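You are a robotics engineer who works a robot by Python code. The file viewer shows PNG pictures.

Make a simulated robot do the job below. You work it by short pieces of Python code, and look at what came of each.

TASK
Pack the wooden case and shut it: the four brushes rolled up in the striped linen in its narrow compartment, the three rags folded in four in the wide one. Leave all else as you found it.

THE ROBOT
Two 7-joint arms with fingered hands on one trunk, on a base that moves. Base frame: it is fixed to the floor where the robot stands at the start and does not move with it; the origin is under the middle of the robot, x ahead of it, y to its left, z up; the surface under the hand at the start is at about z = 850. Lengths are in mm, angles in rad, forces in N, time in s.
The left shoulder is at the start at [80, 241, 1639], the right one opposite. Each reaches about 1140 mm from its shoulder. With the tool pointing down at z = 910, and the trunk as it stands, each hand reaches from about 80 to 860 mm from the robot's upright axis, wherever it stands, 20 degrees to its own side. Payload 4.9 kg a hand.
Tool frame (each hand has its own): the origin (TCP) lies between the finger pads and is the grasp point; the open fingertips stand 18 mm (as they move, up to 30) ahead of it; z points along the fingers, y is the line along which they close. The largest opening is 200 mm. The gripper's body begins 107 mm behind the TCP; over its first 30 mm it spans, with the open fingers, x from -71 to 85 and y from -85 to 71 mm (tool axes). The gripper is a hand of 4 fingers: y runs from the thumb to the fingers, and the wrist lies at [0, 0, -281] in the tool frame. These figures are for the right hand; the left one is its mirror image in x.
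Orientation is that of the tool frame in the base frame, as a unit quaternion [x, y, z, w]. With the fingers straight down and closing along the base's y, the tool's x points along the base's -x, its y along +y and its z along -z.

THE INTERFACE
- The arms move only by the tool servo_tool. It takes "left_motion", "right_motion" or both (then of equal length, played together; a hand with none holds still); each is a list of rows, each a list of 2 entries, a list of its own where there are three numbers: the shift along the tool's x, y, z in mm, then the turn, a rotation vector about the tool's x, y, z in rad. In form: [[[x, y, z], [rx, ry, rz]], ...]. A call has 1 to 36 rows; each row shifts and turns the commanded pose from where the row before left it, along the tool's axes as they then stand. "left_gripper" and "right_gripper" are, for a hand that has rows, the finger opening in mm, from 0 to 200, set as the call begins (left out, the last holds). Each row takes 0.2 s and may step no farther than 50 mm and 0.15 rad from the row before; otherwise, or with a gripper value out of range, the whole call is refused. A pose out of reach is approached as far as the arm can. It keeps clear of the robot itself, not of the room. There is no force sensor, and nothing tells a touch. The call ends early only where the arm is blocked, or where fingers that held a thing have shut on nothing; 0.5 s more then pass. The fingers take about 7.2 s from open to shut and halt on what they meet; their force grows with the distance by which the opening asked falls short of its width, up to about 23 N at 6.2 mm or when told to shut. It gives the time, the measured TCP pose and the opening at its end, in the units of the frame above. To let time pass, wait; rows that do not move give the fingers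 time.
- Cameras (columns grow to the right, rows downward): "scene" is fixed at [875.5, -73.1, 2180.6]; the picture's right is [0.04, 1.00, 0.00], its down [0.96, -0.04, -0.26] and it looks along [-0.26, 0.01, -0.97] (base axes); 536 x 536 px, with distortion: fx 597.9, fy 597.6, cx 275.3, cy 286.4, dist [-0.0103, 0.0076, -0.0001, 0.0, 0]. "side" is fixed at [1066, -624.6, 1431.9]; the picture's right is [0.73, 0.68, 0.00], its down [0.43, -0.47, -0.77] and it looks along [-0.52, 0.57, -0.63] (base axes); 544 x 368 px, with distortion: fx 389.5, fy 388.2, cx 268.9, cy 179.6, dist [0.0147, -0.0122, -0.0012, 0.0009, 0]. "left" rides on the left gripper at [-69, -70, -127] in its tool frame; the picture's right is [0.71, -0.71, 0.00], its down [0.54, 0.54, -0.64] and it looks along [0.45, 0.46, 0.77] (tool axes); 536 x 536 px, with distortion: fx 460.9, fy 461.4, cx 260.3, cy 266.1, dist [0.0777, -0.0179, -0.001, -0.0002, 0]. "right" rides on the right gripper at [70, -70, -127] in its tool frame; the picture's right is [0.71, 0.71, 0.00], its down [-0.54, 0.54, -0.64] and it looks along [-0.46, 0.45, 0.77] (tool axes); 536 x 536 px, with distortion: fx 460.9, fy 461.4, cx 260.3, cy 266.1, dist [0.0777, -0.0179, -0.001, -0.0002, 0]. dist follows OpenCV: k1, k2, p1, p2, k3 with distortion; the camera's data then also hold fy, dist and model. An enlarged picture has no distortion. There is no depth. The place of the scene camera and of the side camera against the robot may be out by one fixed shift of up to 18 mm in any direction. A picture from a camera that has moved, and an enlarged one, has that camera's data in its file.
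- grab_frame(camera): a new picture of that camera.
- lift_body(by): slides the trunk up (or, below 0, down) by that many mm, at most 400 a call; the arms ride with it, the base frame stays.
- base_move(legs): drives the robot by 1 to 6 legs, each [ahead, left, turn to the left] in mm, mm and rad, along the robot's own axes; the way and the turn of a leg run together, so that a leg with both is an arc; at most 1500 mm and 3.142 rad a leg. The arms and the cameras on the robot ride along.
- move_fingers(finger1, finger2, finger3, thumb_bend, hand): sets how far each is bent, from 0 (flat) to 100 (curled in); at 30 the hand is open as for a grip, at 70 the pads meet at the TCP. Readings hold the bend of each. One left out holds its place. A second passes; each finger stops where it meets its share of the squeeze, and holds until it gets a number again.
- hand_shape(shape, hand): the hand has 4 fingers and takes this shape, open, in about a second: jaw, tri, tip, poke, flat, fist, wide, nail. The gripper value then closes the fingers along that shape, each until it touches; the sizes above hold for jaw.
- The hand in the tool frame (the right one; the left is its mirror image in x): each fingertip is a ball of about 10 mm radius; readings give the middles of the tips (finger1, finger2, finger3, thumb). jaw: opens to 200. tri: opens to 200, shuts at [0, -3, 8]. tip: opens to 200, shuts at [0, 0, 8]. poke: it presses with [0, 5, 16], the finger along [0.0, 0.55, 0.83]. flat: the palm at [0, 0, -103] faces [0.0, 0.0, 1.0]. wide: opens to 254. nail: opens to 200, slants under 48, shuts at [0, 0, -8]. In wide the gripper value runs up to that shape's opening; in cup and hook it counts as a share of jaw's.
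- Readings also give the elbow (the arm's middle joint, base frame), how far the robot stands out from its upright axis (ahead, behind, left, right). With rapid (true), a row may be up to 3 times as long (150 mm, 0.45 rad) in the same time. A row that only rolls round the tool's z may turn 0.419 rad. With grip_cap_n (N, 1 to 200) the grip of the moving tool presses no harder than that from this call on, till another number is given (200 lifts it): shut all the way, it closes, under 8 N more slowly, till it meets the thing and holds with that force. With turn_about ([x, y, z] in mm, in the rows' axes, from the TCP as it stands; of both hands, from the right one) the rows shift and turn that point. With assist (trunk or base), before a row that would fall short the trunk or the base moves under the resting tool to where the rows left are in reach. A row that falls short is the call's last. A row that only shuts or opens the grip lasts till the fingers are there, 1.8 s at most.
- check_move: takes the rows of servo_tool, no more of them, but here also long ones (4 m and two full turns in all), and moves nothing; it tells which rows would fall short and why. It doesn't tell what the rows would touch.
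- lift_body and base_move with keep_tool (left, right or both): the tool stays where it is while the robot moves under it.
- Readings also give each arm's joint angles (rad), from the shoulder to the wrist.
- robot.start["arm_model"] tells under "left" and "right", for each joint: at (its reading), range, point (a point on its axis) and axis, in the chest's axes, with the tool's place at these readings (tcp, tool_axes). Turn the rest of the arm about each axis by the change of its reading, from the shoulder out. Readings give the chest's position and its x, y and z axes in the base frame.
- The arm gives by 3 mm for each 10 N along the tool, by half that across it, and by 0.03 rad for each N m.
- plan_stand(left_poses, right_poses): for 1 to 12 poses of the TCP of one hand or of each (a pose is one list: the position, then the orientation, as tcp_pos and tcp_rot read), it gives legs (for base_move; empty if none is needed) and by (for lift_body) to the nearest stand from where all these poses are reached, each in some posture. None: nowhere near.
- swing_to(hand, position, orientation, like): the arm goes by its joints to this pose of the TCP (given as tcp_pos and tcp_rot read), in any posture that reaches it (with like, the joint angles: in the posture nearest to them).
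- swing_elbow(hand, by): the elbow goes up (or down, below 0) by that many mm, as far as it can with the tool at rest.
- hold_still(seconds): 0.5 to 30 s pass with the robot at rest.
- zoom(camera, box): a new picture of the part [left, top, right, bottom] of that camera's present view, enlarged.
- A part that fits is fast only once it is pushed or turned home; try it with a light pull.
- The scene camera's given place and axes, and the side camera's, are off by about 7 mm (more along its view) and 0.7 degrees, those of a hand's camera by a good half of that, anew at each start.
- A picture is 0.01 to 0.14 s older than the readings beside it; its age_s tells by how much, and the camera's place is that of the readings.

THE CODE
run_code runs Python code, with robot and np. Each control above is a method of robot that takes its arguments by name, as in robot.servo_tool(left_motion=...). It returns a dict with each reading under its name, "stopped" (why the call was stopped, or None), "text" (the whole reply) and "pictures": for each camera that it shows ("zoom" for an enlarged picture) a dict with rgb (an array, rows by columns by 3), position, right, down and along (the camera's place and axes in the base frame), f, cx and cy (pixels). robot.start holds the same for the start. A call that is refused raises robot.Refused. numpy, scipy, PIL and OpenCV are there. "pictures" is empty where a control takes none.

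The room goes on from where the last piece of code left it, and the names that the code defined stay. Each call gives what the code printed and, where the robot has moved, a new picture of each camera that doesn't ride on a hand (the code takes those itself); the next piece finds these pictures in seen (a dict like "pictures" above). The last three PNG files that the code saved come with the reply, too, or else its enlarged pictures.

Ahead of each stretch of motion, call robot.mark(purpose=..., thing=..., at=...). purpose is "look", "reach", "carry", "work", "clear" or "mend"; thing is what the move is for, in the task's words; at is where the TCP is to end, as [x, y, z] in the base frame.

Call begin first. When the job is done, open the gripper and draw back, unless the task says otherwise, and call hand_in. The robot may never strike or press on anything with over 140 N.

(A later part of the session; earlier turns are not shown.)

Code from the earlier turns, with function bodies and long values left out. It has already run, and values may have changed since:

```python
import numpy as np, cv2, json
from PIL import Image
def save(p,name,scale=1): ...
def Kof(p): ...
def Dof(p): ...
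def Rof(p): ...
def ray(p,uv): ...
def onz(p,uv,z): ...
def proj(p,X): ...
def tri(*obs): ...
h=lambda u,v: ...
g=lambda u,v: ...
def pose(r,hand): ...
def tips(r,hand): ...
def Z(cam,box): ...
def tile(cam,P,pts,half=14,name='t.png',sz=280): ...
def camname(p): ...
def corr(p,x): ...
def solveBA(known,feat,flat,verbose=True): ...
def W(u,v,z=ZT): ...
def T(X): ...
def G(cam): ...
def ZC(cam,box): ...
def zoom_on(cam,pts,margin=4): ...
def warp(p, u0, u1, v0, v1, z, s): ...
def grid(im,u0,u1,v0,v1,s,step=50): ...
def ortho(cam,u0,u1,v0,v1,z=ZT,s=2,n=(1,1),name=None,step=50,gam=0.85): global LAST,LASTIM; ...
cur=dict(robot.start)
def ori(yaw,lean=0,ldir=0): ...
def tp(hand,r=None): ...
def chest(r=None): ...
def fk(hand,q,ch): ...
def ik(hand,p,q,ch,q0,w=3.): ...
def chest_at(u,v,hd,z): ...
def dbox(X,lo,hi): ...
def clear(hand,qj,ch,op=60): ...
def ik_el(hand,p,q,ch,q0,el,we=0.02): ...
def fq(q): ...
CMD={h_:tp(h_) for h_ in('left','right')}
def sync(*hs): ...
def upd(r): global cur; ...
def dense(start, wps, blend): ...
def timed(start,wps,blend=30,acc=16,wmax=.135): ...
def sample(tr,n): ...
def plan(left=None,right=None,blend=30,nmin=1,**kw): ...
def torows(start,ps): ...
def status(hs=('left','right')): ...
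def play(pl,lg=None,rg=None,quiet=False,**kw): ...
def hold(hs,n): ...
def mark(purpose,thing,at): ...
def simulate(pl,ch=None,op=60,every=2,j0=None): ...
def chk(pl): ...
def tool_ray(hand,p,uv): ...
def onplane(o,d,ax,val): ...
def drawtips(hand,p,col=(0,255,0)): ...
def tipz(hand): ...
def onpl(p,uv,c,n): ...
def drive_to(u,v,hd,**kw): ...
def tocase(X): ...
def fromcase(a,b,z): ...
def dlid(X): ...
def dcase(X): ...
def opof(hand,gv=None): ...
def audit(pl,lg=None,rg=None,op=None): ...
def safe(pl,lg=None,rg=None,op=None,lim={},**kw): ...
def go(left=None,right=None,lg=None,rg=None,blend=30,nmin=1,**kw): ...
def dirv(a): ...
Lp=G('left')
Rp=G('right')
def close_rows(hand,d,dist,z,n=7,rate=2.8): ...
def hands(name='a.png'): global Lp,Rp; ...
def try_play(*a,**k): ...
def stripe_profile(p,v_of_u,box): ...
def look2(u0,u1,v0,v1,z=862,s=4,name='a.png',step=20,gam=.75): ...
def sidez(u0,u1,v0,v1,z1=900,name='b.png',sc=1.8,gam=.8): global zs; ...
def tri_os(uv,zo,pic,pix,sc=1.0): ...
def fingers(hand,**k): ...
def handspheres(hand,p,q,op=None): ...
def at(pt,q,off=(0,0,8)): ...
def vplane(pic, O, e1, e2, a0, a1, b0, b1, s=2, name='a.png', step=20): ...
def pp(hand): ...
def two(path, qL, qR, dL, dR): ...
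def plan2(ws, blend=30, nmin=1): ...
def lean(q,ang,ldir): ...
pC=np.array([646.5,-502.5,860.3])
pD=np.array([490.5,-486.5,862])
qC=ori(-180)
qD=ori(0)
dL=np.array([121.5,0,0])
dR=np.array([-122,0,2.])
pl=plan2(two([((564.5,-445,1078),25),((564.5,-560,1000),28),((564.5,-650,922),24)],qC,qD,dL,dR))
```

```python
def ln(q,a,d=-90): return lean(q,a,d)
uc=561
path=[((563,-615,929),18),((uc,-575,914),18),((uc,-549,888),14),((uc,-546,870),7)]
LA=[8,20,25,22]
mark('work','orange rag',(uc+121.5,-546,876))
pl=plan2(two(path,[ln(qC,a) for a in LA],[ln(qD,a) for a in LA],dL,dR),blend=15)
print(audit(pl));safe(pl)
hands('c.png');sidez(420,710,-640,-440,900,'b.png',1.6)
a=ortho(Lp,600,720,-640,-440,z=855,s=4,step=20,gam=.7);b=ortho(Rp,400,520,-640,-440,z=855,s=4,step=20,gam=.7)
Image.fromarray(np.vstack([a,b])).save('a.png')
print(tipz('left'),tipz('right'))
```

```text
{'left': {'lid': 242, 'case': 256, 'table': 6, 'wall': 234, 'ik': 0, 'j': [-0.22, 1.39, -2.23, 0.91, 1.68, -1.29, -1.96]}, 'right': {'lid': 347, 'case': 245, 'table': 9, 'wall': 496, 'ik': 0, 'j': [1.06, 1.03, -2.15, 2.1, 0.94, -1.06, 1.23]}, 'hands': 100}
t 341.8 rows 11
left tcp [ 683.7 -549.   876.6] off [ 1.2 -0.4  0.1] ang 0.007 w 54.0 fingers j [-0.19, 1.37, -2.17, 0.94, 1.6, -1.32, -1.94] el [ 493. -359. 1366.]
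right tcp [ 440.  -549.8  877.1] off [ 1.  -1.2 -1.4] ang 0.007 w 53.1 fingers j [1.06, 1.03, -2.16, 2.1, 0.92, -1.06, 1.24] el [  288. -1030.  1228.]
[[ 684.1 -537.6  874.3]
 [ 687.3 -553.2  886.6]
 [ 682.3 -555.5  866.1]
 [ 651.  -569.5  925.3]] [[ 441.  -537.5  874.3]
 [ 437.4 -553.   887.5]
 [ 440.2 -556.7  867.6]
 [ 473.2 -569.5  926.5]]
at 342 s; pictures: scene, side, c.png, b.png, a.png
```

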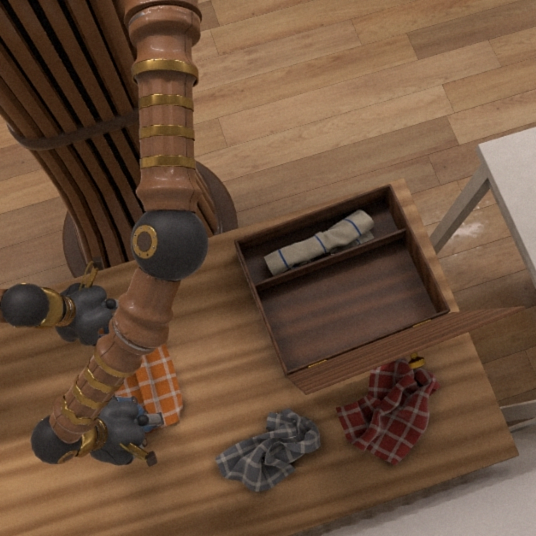

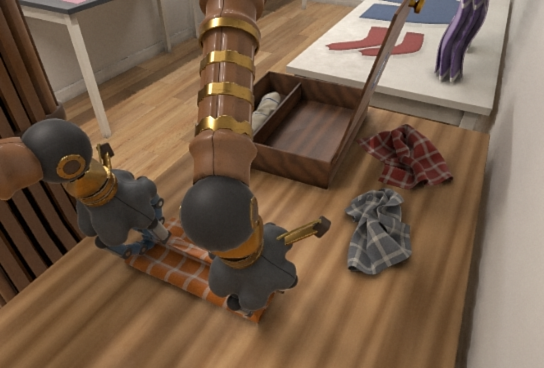

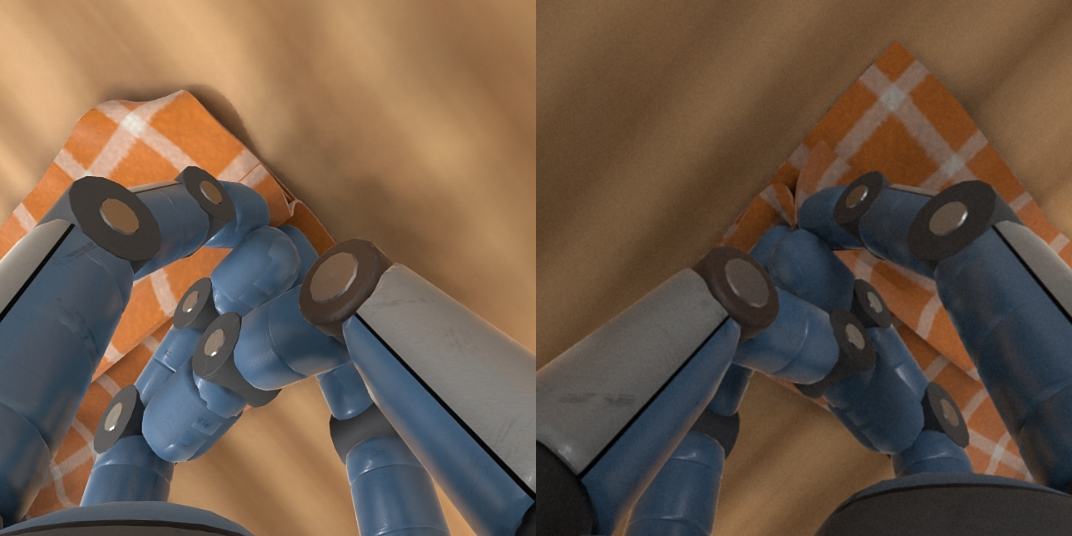

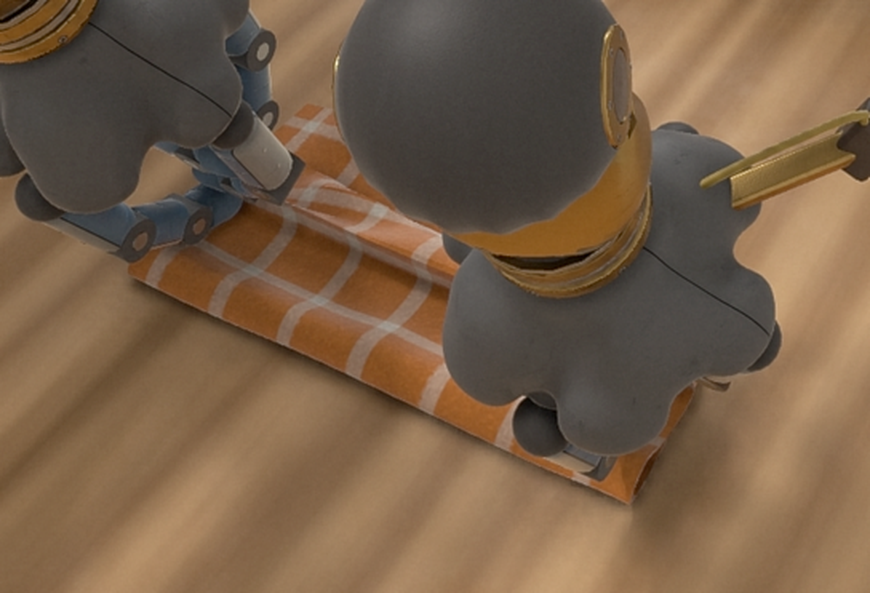

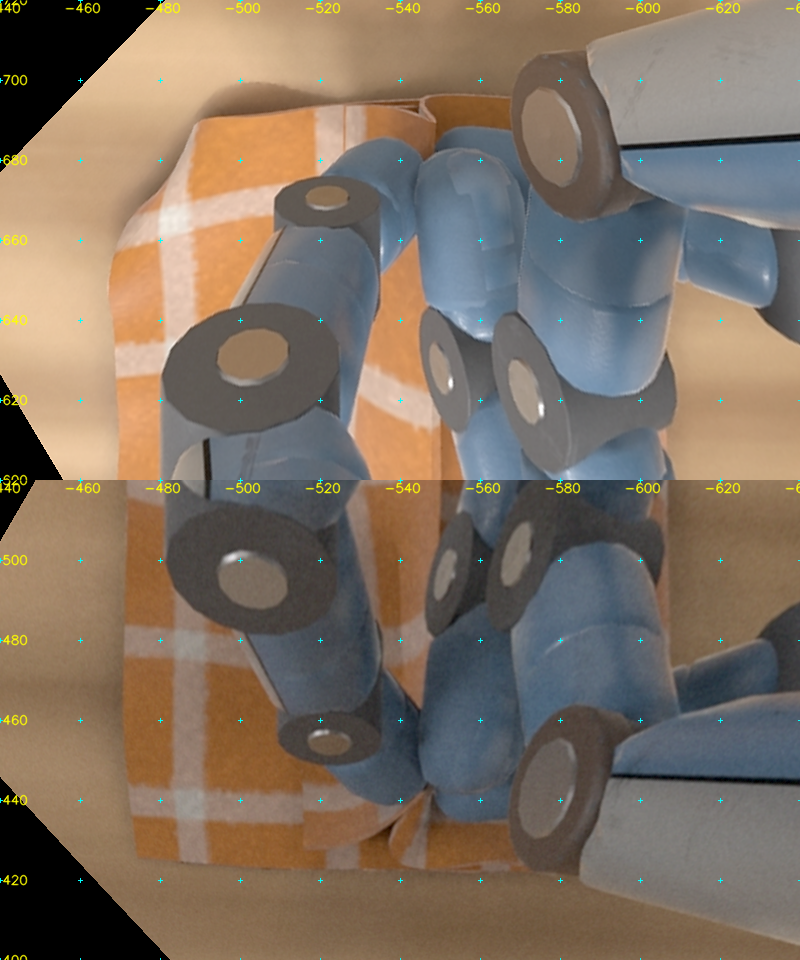

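```python
pl=plan2(two([((uc,-545,863.3),7)],qC,qD,dL,np.array([-122,0,1.5])))
safe(pl)
print(tipz('left'),tipz('right'))
fingers('left',finger1=58,finger3=70);fingers('right',finger1=58,finger3=70)
hands('c.png');sidez(420,710,-640,-440,900,'b.png',1.6)
a=ortho(Lp,600,720,-640,-440,z=855,s=4,step=20,gam=.7);b=ortho(Rp,400,520,-640,-440,z=855,s=4,step=20,gam=.7)
Image.fromarray(np.vstack([a,b])).save('a.png')
print(tipz('left'),tipz('right'))
```

```text
t 343.5 rows 6
left tcp [ 682.7 -545.1  872. ] off [ 0.2 -0.1  1.7] ang 0.006 w 53.5 fingers j [0.1, 1.39, -2.11, 1.24, 1.56, -1.0, -1.95] el [ 511. -236. 1378.]
right tcp [ 439.9 -546.2  871.2] off [ 0.9 -1.2 -0.6] ang 0.004 w 52.7 fingers j [0.74, 1.03, -2.07, 2.05, 0.85, -1.45, 1.5] el [ 375. -949. 1231.]
[[ 682.4 -534.6  866.7]
 [ 685.5 -544.8  883.4]
 [ 681.3 -555.1  864.8]
 [ 650.2 -545.7  924.9]] [[ 441.5 -537.5  865.8]
 [ 437.3 -545.3  882. ]
 [ 440.1 -556.2  865. ]
 [ 473.1 -546.   924.4]]
left 344.8 [[-27.3, -0.1, 5.4], [-0.3, -2.8, -11.4], [9.1, 0.1, 7.8], [0.6, 32.5, -52.9]] [64.0, 79.0, 70.0, 100.0] None
right 346.1 [[27.2, 0.8, 6.5], [0.9, -2.6, -10.8], [-9.9, 0.1, 8.1], [0.3, 33.4, -53.1]] [64.0, 79.0, 70.0, 100.0] None
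[[ 682.8 -503.   863.8]
 [ 685.3 -545.   883.1]
 [ 682.4 -554.3  863.9]
 [ 650.  -545.8  924.6]] [[ 440.2 -518.9  864.5]
 [ 436.8 -545.2  881.8]
 [ 439.5 -556.   862.9]
 [ 472.7 -545.7  924.2]]
at 347 s; pictures: scene, side, c.png, b.png, a.png
```

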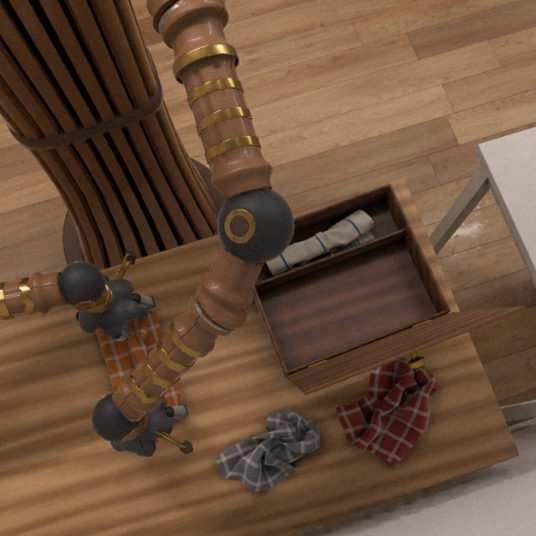

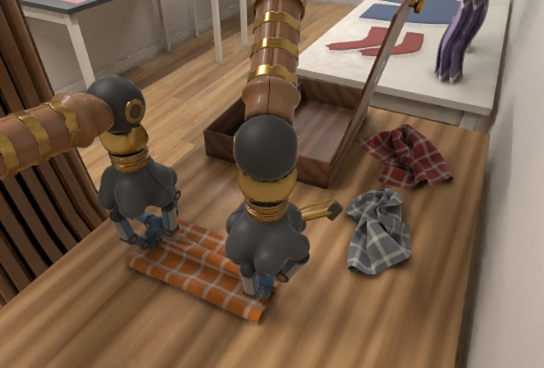

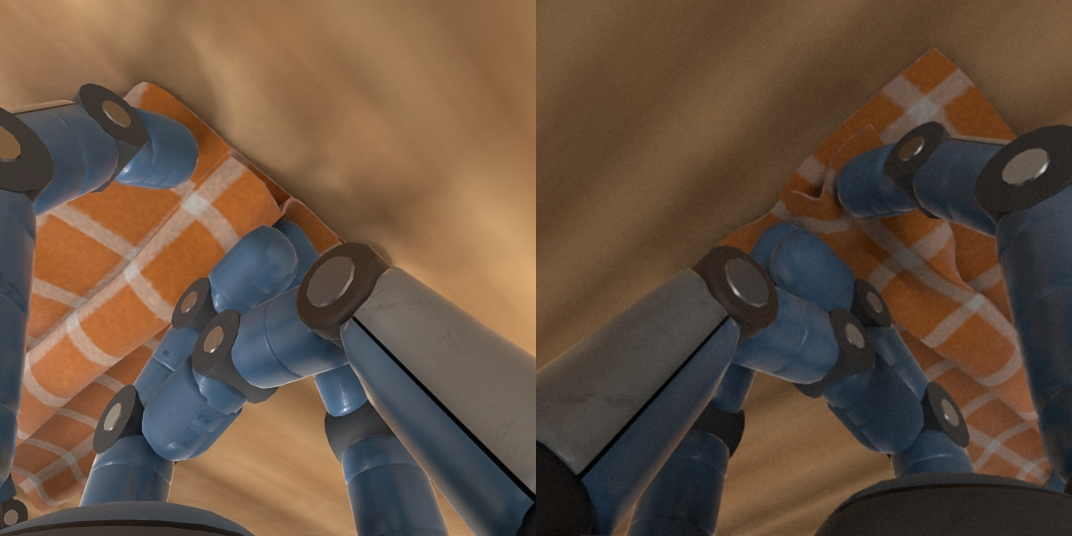

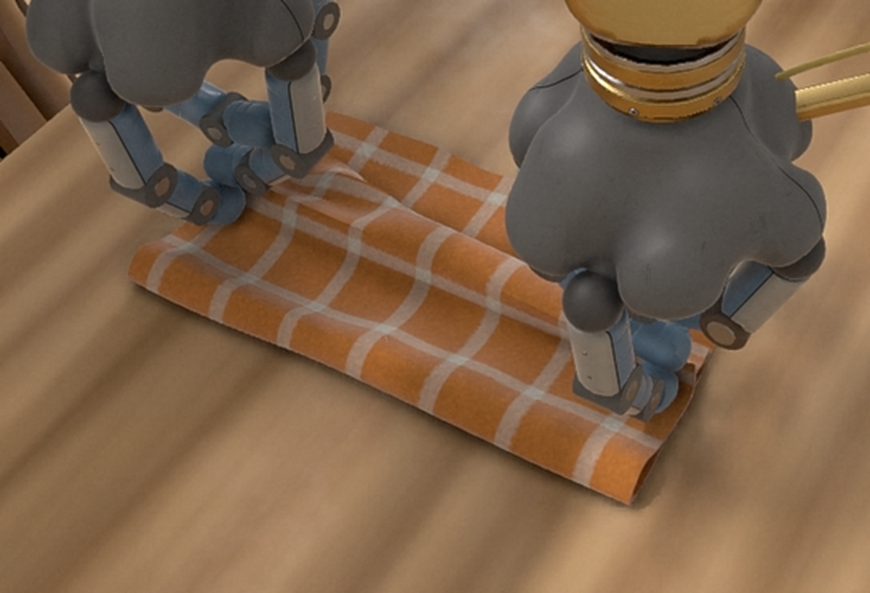

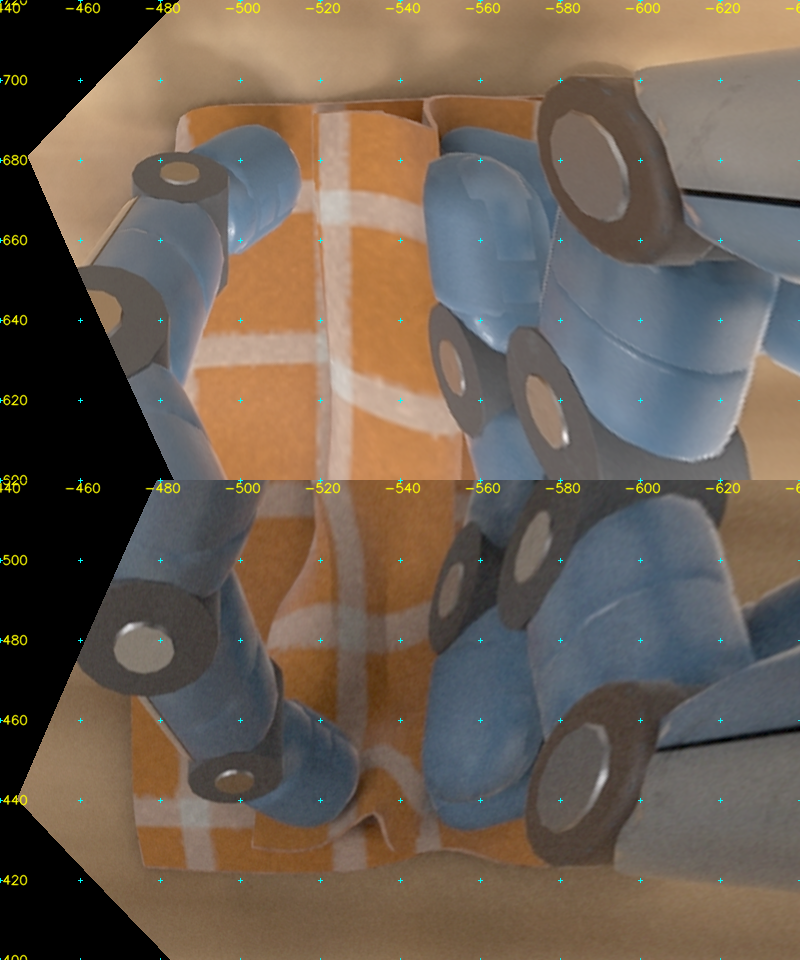

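```python
zl=ZC('left',[170,110,350,290]); save((255*(zl['rgb']/255.)**.7).astype(np.uint8),'a.png',1.6)
zr=ZC('right',[220,60,536,376]); save((255*(zr['rgb']/255.)**.6).astype(np.uint8),'b.png',1.8)
sidez(670,700,-620,-520,880,'c.png',1.6)
```

```text
at 347 s; pictures: a.png, b.png, c.png
```

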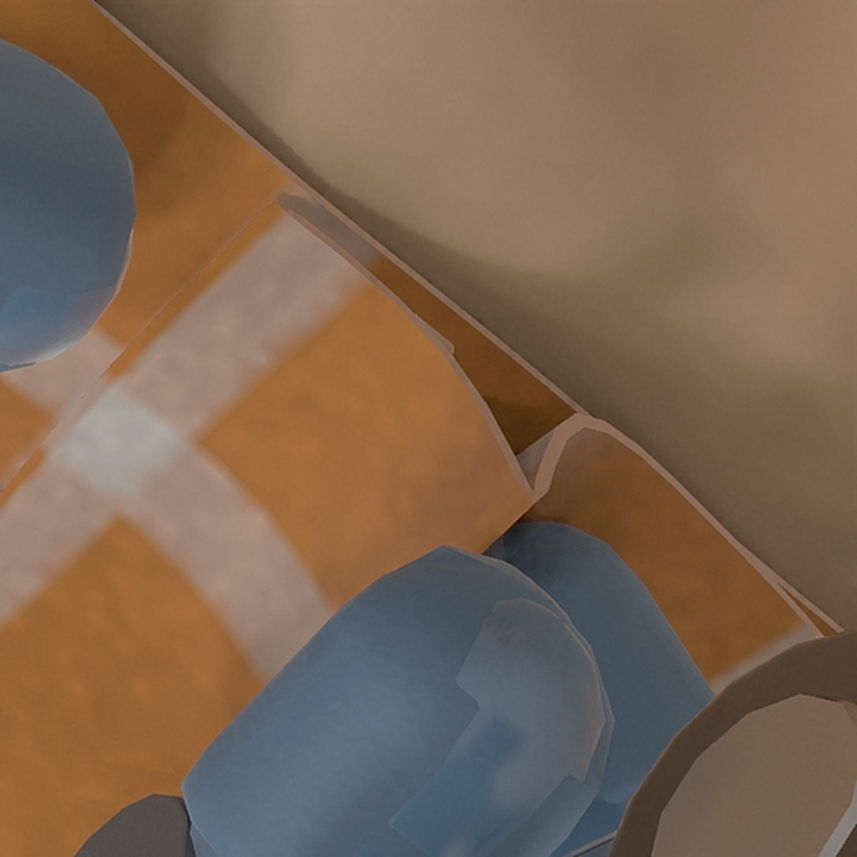

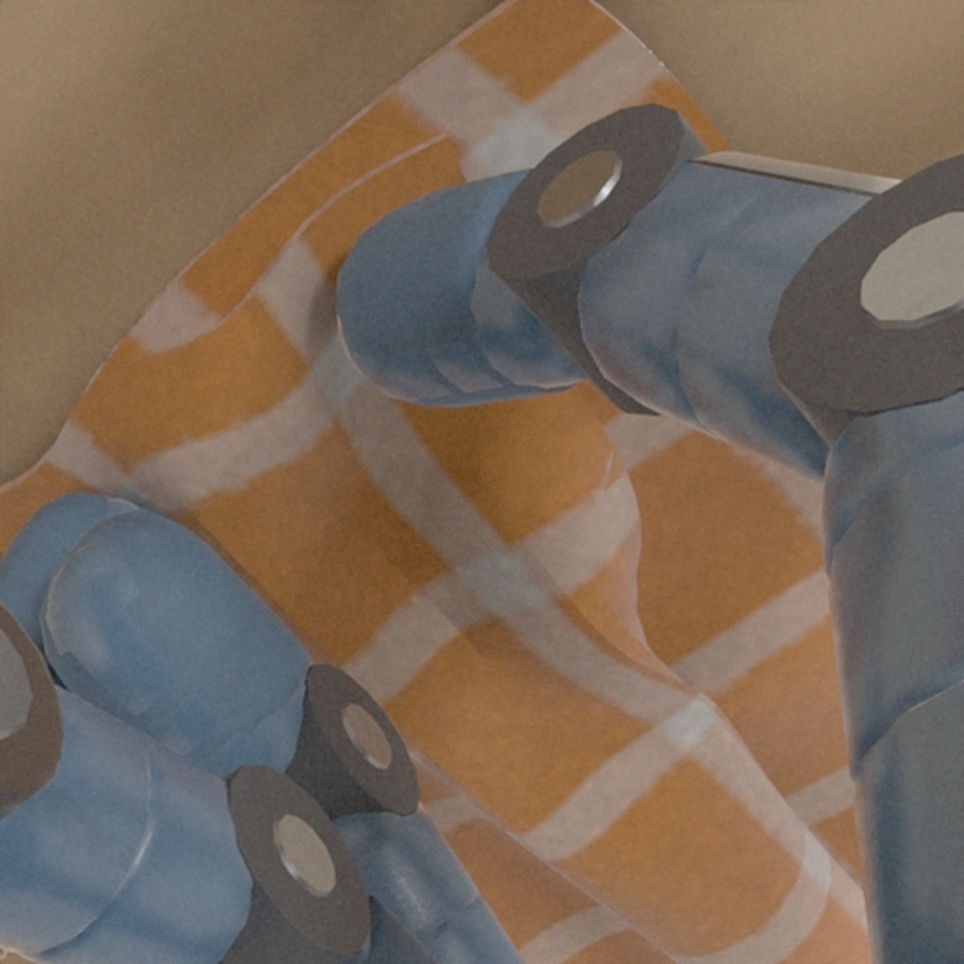

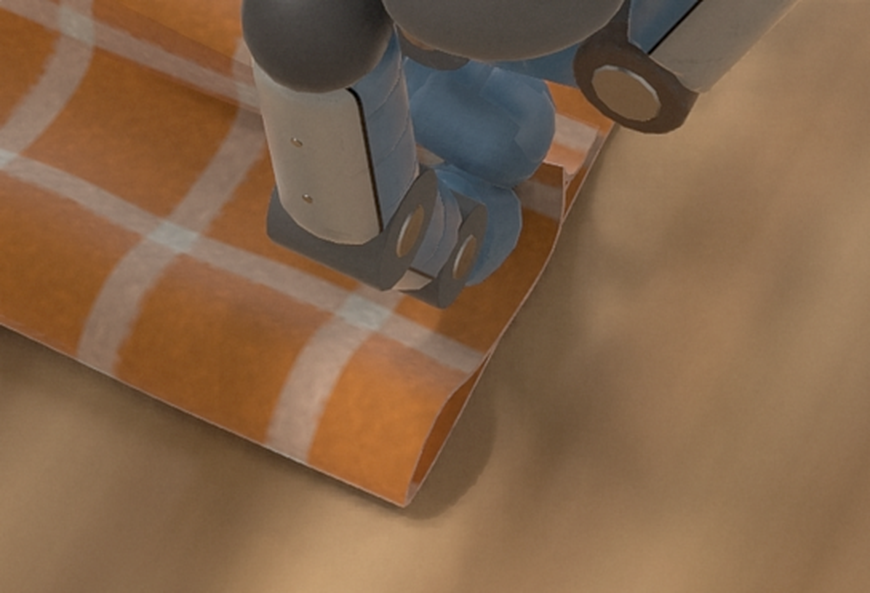

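```python
mark('mend','orange rag',(682.5,-492,902))
go(left=[(CMD['left'][0]+[0,0,3.5],qC,5)])
print(tipz('left'),tipz('right'))
fingers('left',finger1=74,finger3=74);fingers('right',finger1=74,finger3=74)
play(hold(['left','right'],3));print(cur['left_fingertips'],cur['right_fingertips'])
hands('c.png')
```

```text
t 347.5 rows 1
left tcp [ 682.8 -545.6  873.9] off [ 0.3 -0.6  0.1] ang 0.006 w 65.9 fingers j [0.1, 1.39, -2.11, 1.24, 1.56, -1.0, -1.95] el [ 511. -235. 1379.]
[[ 683.  -503.4  866. ]
 [ 685.5 -545.4  885.3]
 [ 682.5 -555.9  865.5]
 [ 650.2 -546.2  926.8]] [[ 440.  -504.   863.9]
 [ 436.9 -545.2  881.8]
 [ 439.6 -556.   862.9]
 [ 472.8 -545.8  924.2]]
left 348.9 [[-24.5, 0.4, 9.3], [-0.7, -4.1, -12.1], [5.6, -0.1, 4.4], [0.6, 32.5, -52.9]] [64.0, 79.0, 72.0, 100.0] None
right 350.3 [[24.7, 1.1, 9.9], [1.2, -3.2, -11.5], [-7.1, -0.9, 6.6], [0.1, 33.2, -53.2]] [64.0, 79.0, 71.0, 100.0] None
t 351.4 rows 3
left tcp [ 683.2 -545.   874.2] off [ 0.7 -0.   0.4] ang 0.006 w 54.2 fingers j [0.1, 1.39, -2.11, 1.24, 1.56, -1.01, -1.95] el [ 511. -235. 1379.]
right tcp [ 439.5 -545.8  870.5] off [ 0.5 -0.8 -1.3] ang 0.004 w 54.6 fingers j [0.74, 1.02, -2.07, 2.05, 0.85, -1.45, 1.5] el [ 375. -949. 1230.]
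[[-10.9, 1.5, 8.0], [0.3, -3.2, -10.9], [8.1, -1.3, 5.1], [0.6, 32.5, -52.9]] [[12.2, 0.8, 8.1], [0.3, -4.3, -12.3], [-7.7, -0.5, 5.4], [0.1, 33.2, -53.2]]
at 351 s; pictures: scene, side, c.png
```

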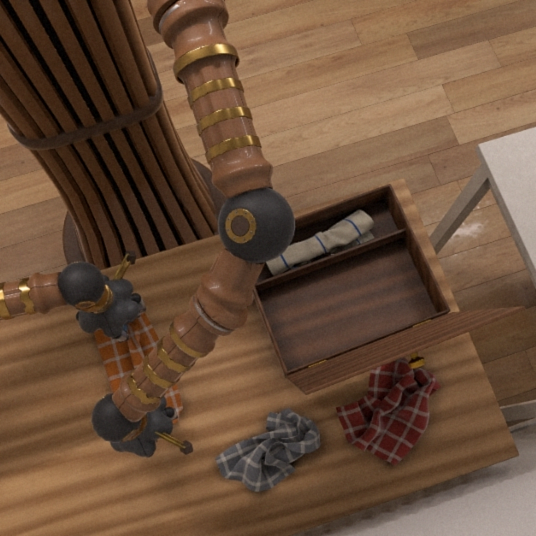

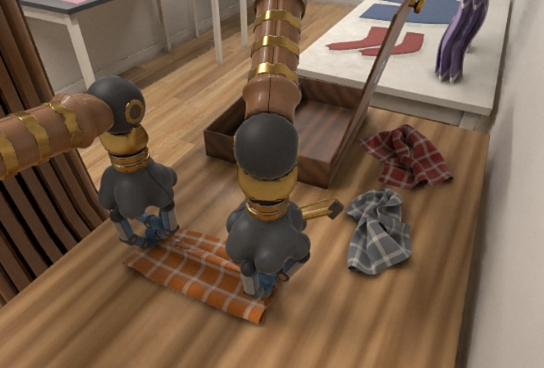

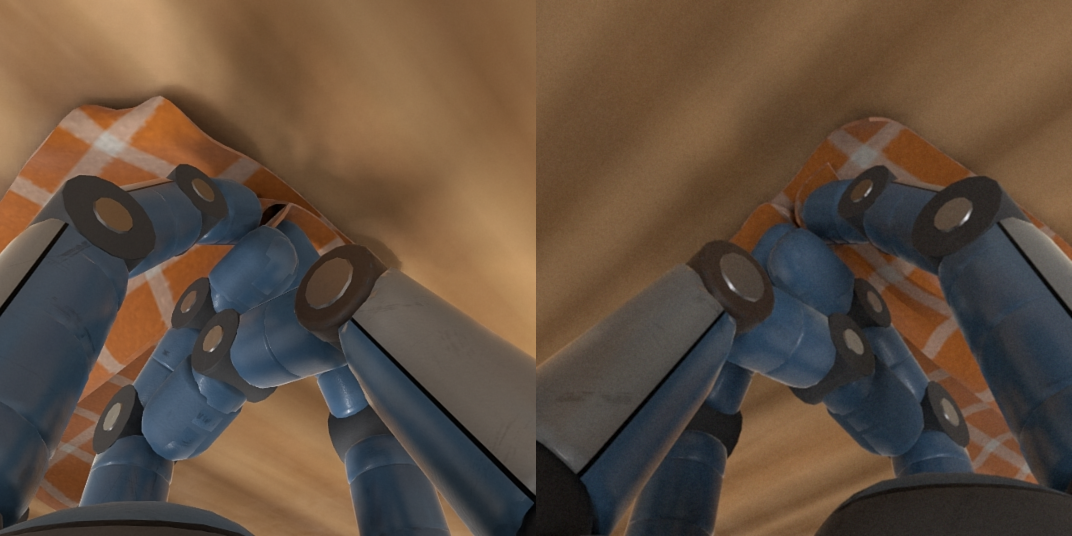

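```python
zl=ZC('left',[120,70,360,310]); zr=ZC('right',[170,70,410,310])
save(np.hstack([(255*(z['rgb']/255.)**.65).astype(np.uint8) for z in (zl,zr)]),'c.png',1.5)
sidez(420,710,-640,-440,900,'b.png',1.6)
a=ortho(Lp,600,720,-640,-440,z=855,s=4,step=20,gam=.7);b=ortho(Rp,400,520,-640,-440,z=855,s=4,step=20,gam=.7)
Image.fromarray(np.vstack([a,b])).save('a.png')
```

```text
at 351 s; pictures: c.png, b.png, a.png
```

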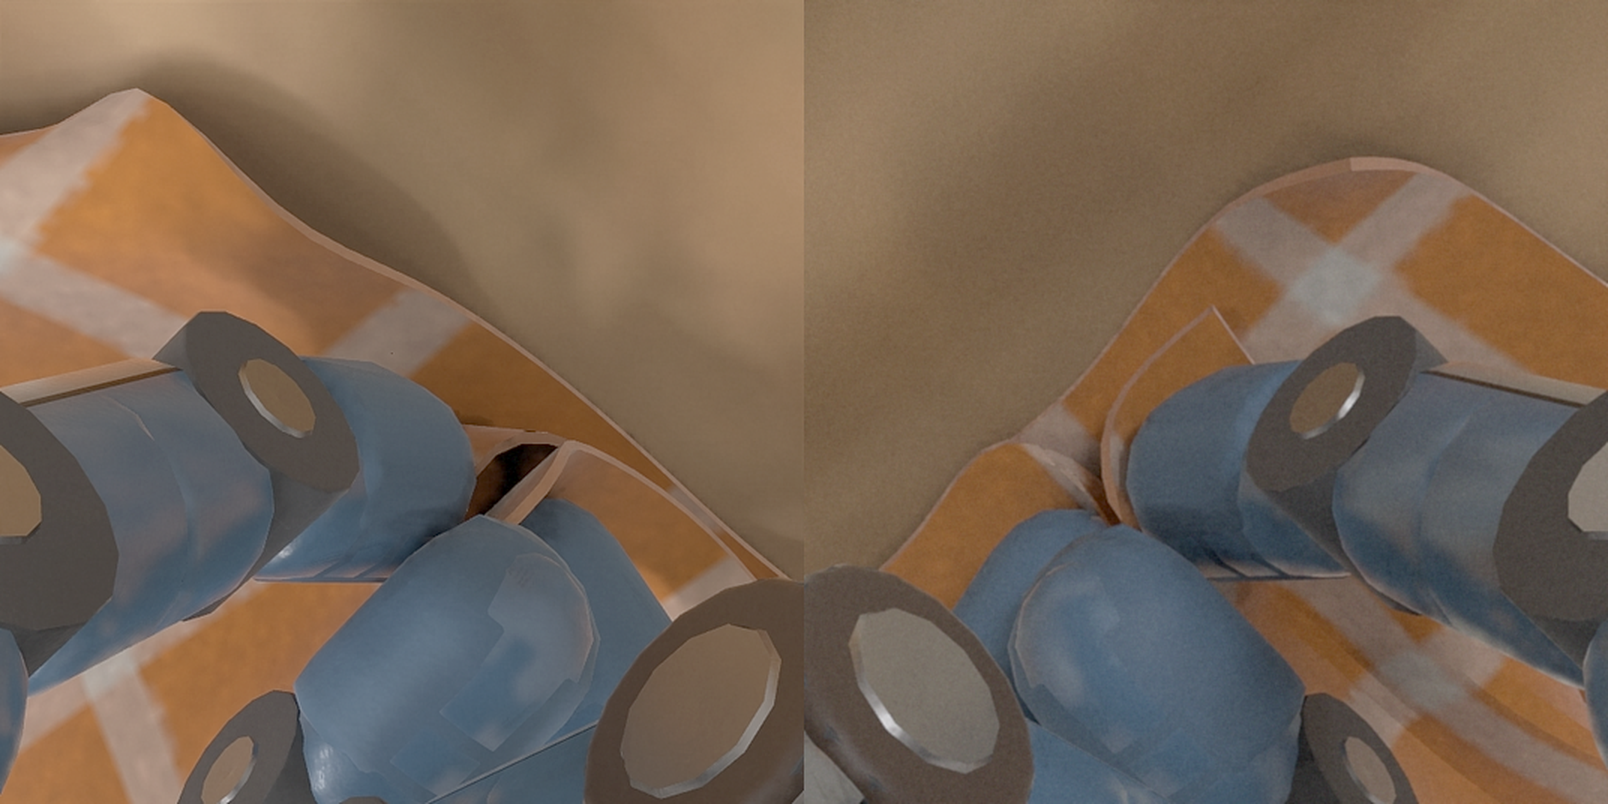

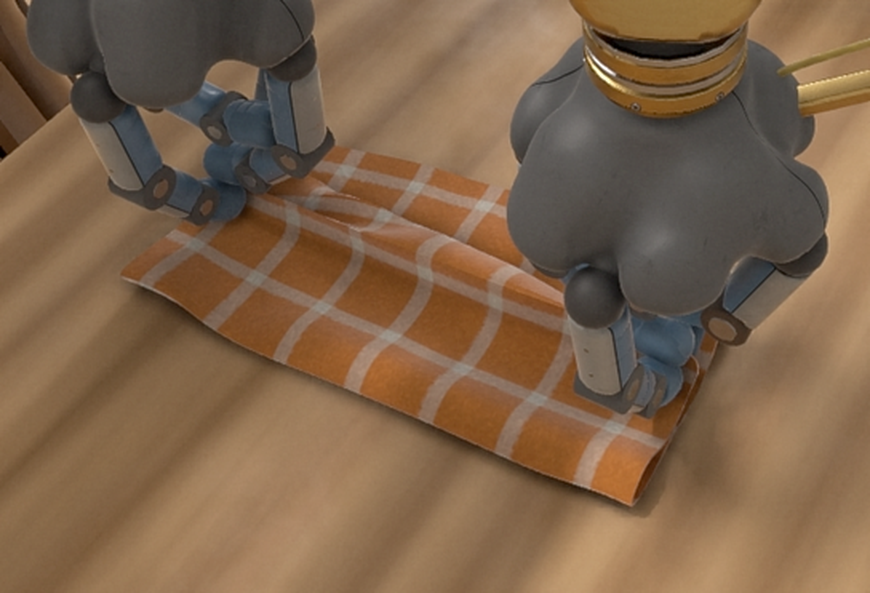

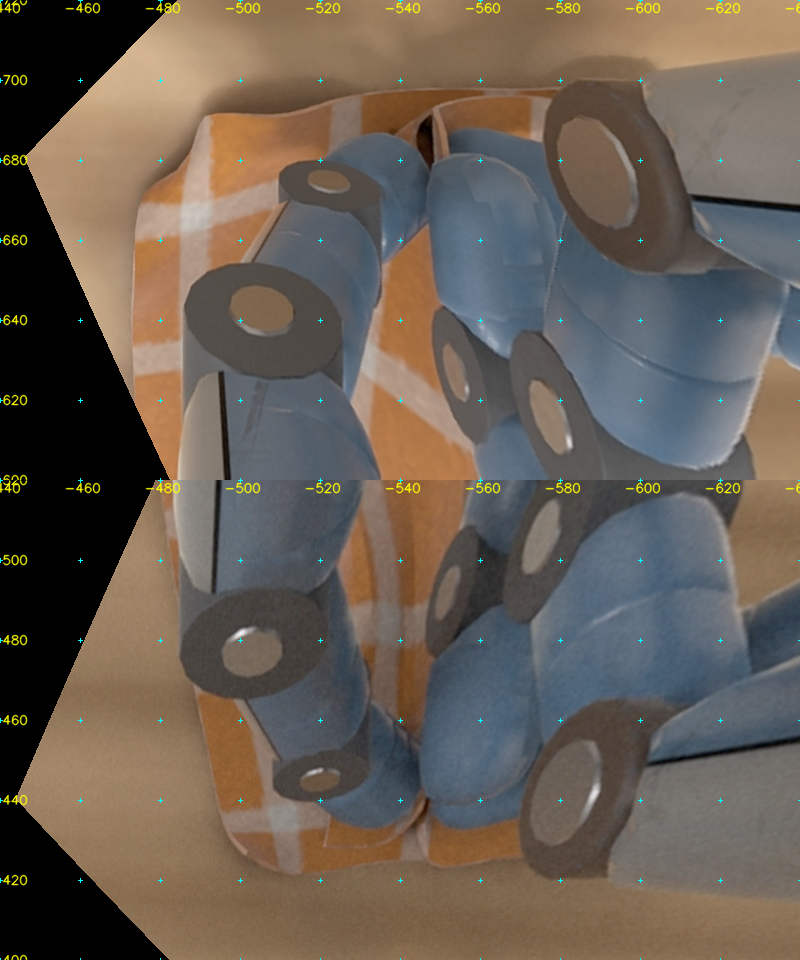

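```python
dR=np.array([-122,0,1.5])
pl=plan2(two([((uc,-545,895),12),((uc,-520,912),14)],qC,qD,dL,dR),blend=12)
safe(pl)
hands('a.png')
zl=ZC('left',[150,100,350,300]); zr=ZC('right',[180,100,380,300])
save(np.hstack([(255*(z['rgb']/255.)**.65).astype(np.uint8) for z in (zl,zr)]),'c.png',1.5)
sidez(420,710,-640,-440,930,'b.png',1.6)
print(cur['left_fingertips'],cur['right_fingertips'])
```

```text
t 353.2 rows 6
left tcp [ 683.1 -520.4  919.6] off [ 0.6 -0.4  0.6] ang 0.006 w 54.2 fingers j [0.18, 1.47, -2.09, 1.37, 1.56, -1.04, -1.92] el [ 516. -200. 1413.]
right tcp [ 439.4 -521.3  918.8] off [ 0.4 -1.3 -1.7] ang 0.003 w 54.8 fingers j [0.68, 1.03, -1.97, 2.11, 0.91, -1.55, 1.55] el [ 393. -930. 1238.]
[[-11.8, 1.3, 8.2], [0.3, -3.2, -10.9], [8.1, -1.3, 5.1], [0.6, 32.5, -52.9]] [[12.3, 1.8, 6.6], [0.3, -4.3, -12.3], [-9.4, 0.3, 7.1], [0.1, 33.2, -53.2]]
at 353 s; pictures: scene, side, a.png, c.png, b.png
```

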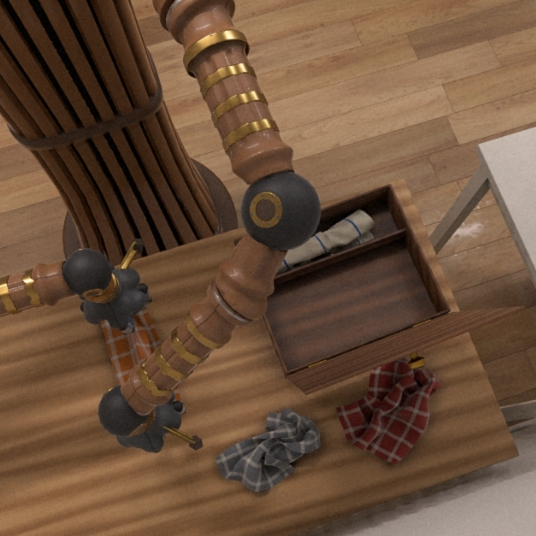

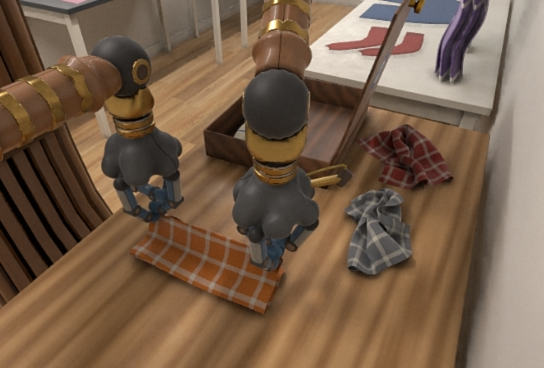

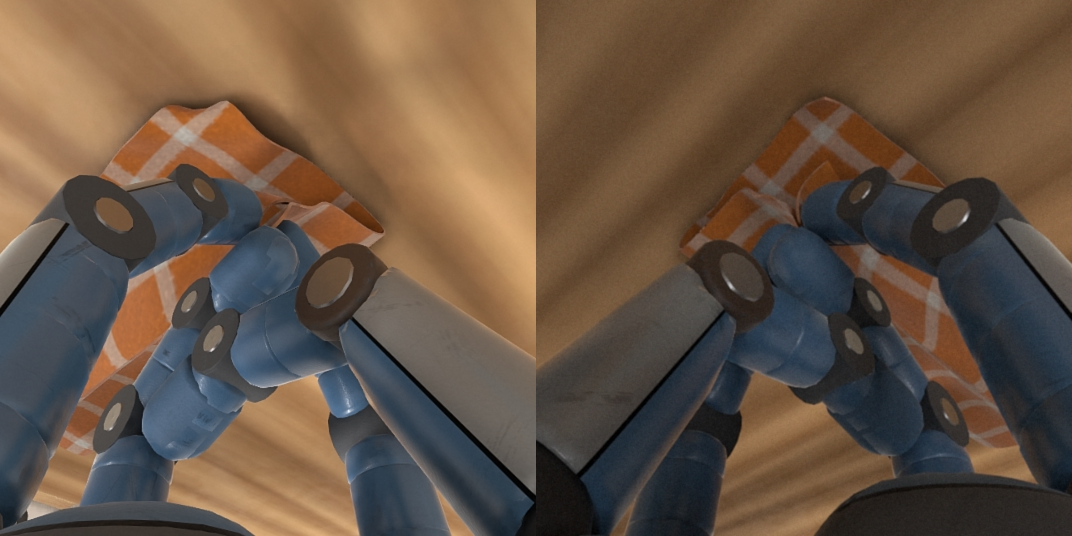

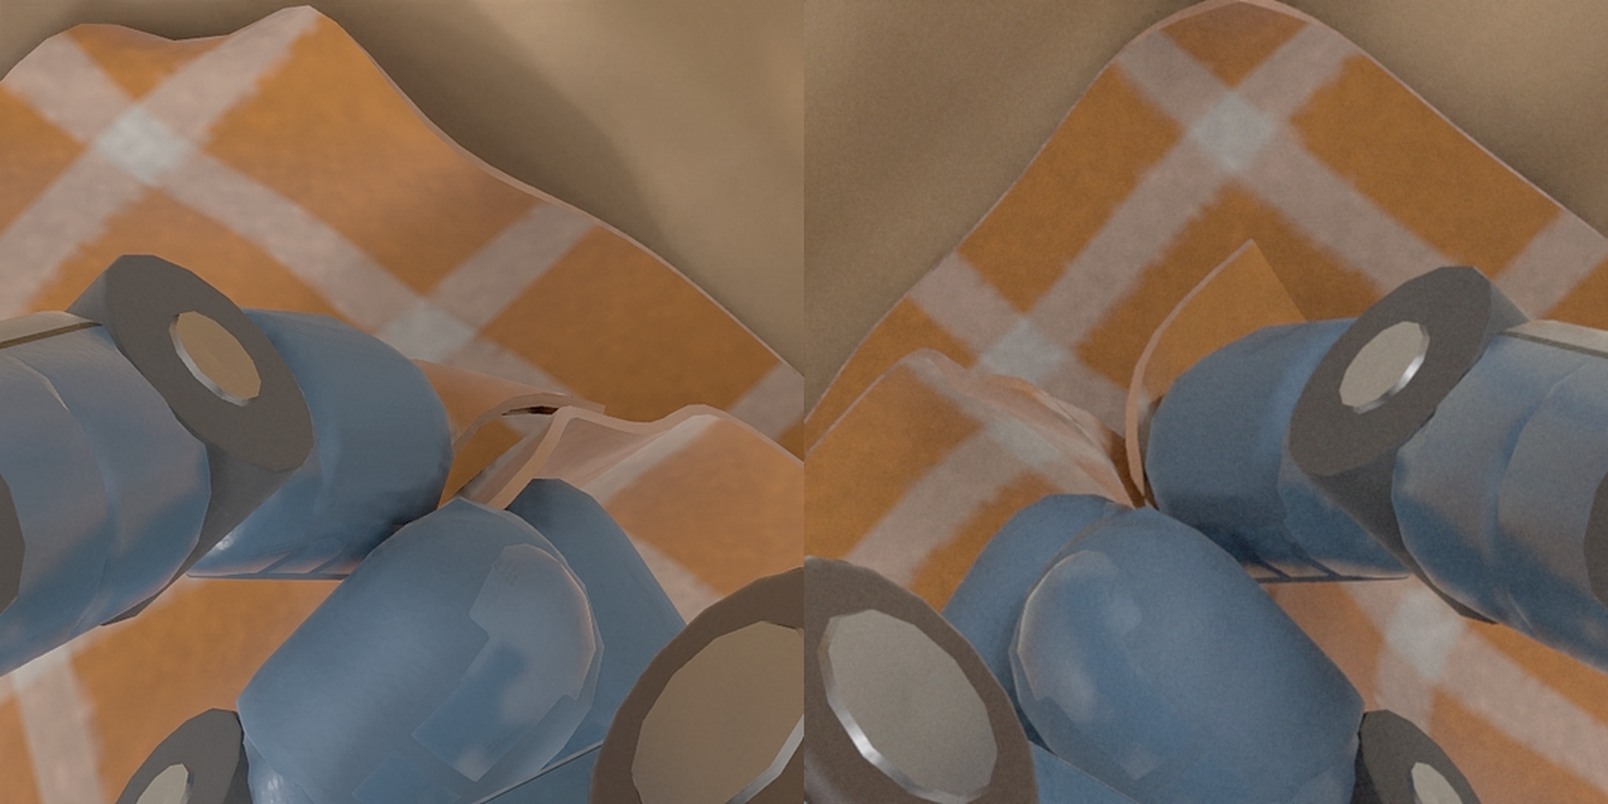

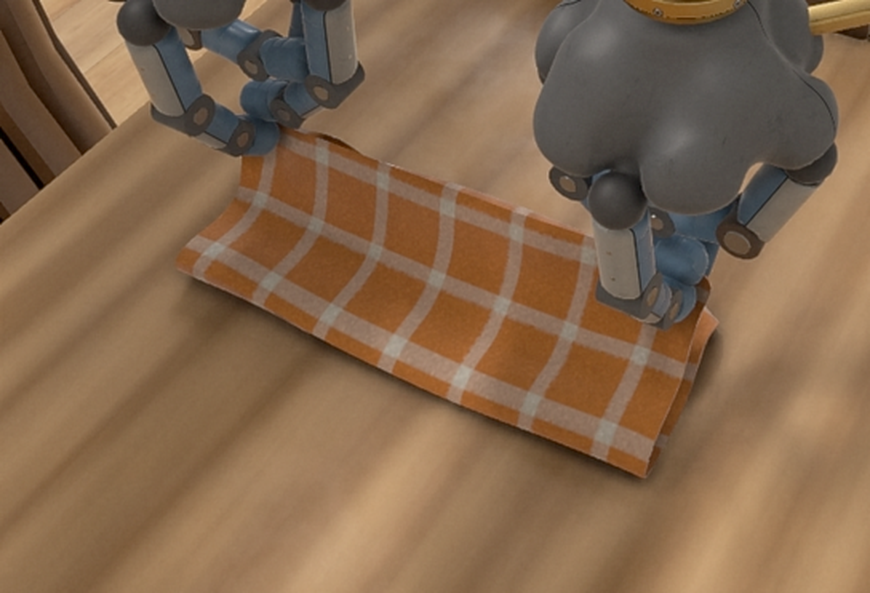

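```python
a=ortho(Lp,560,720,-640,-440,z=853,s=3.5,step=20,gam=.7);b=ortho(Rp,400,560,-640,-440,z=853,s=3.5,step=20,gam=.7)
Image.fromarray(np.vstack([a,b])).save('a.png')
look2(400,730,-640,-440,z=853,s=3.5,name='b.png')
```

```text
at 353 s; pictures: a.png, b.png
```

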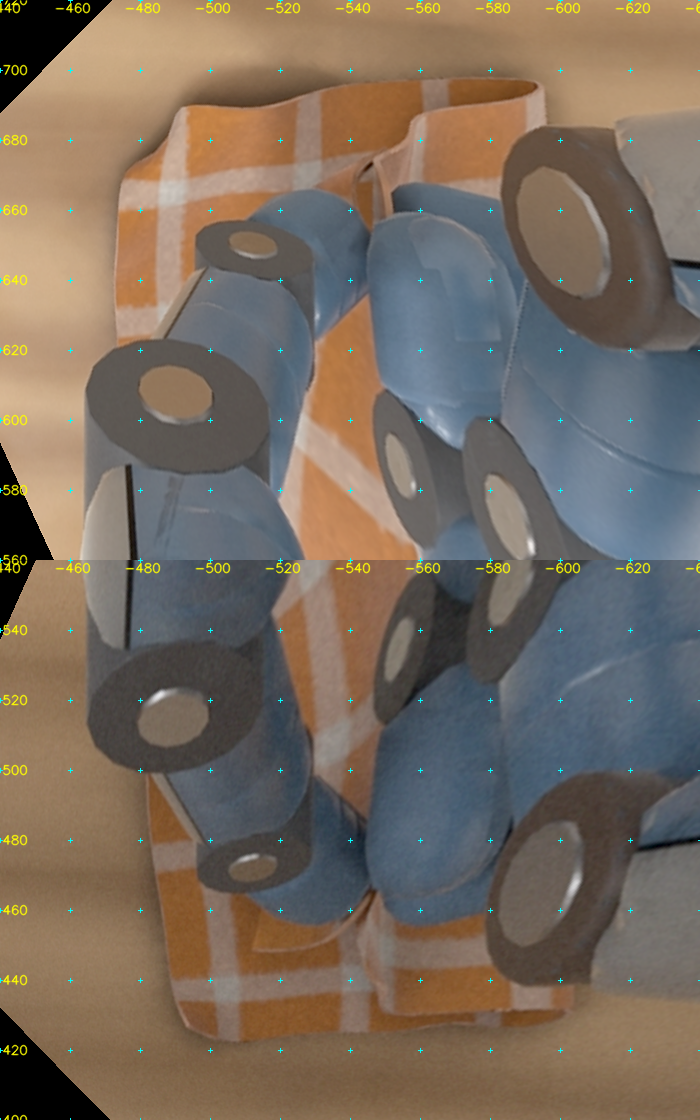

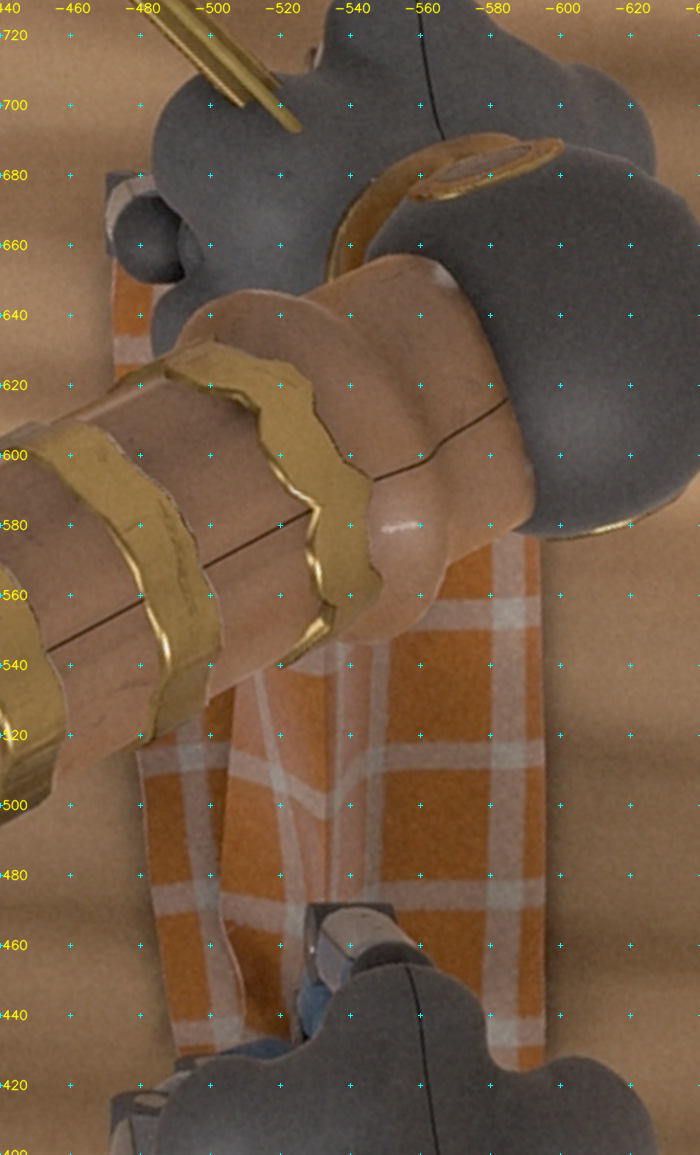

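```python
dL=np.array([122,5,0]);dR=np.array([-121.5,-6,1.5])
path=[((uc,-490,903),14),((uc,-492,890),10),((uc,-508,875),9),((uc,-526,865.5),7)]
LA=[18,24,20,0]
mark('work','orange rag',(uc+122,-521,872))
pl=plan2(two(path,[ln(qC,a) for a in LA],[ln(qD,a) for a in LA],dL,dR),blend=10)
safe(pl)
hands('c.png');sidez(420,710,-640,-440,900,'b.png',1.6)
a=ortho(Lp,560,720,-640,-440,z=855,s=3.5,step=20,gam=.7);b=ortho(Rp,400,560,-640,-440,z=855,s=3.5,step=20,gam=.7)
Image.fromarray(np.vstack([a,b])).save('a.png')
print(tipz('left'),tipz('right'))
```

```text
t 356.5 rows 13
left tcp [ 683.7 -520.5  874.2] off [0.7 0.5 1.7] ang 0.008 w 54.6 fingers j [0.17, 1.37, -2.07, 1.29, 1.48, -1.03, -1.94] el [ 508. -206. 1370.]
right tcp [ 440.1 -532.4  872.8] off [ 0.6 -0.4 -1.2] ang 0.002 w 54.2 fingers j [0.72, 1.0, -2.04, 2.04, 0.85, -1.48, 1.5] el [ 376. -937. 1222.]
[[ 681.8 -508.4  865.9]
 [ 687.9 -520.3  884.1]
 [ 685.1 -528.6  869.1]
 [ 650.8 -521.1  926.8]] [[ 441.9 -520.1  866.2]
 [ 437.2 -532.2  884.4]
 [ 440.4 -541.8  865.7]
 [ 473.4 -532.3  925.9]]
at 357 s; pictures: scene, side, c.png, b.png, a.png
```

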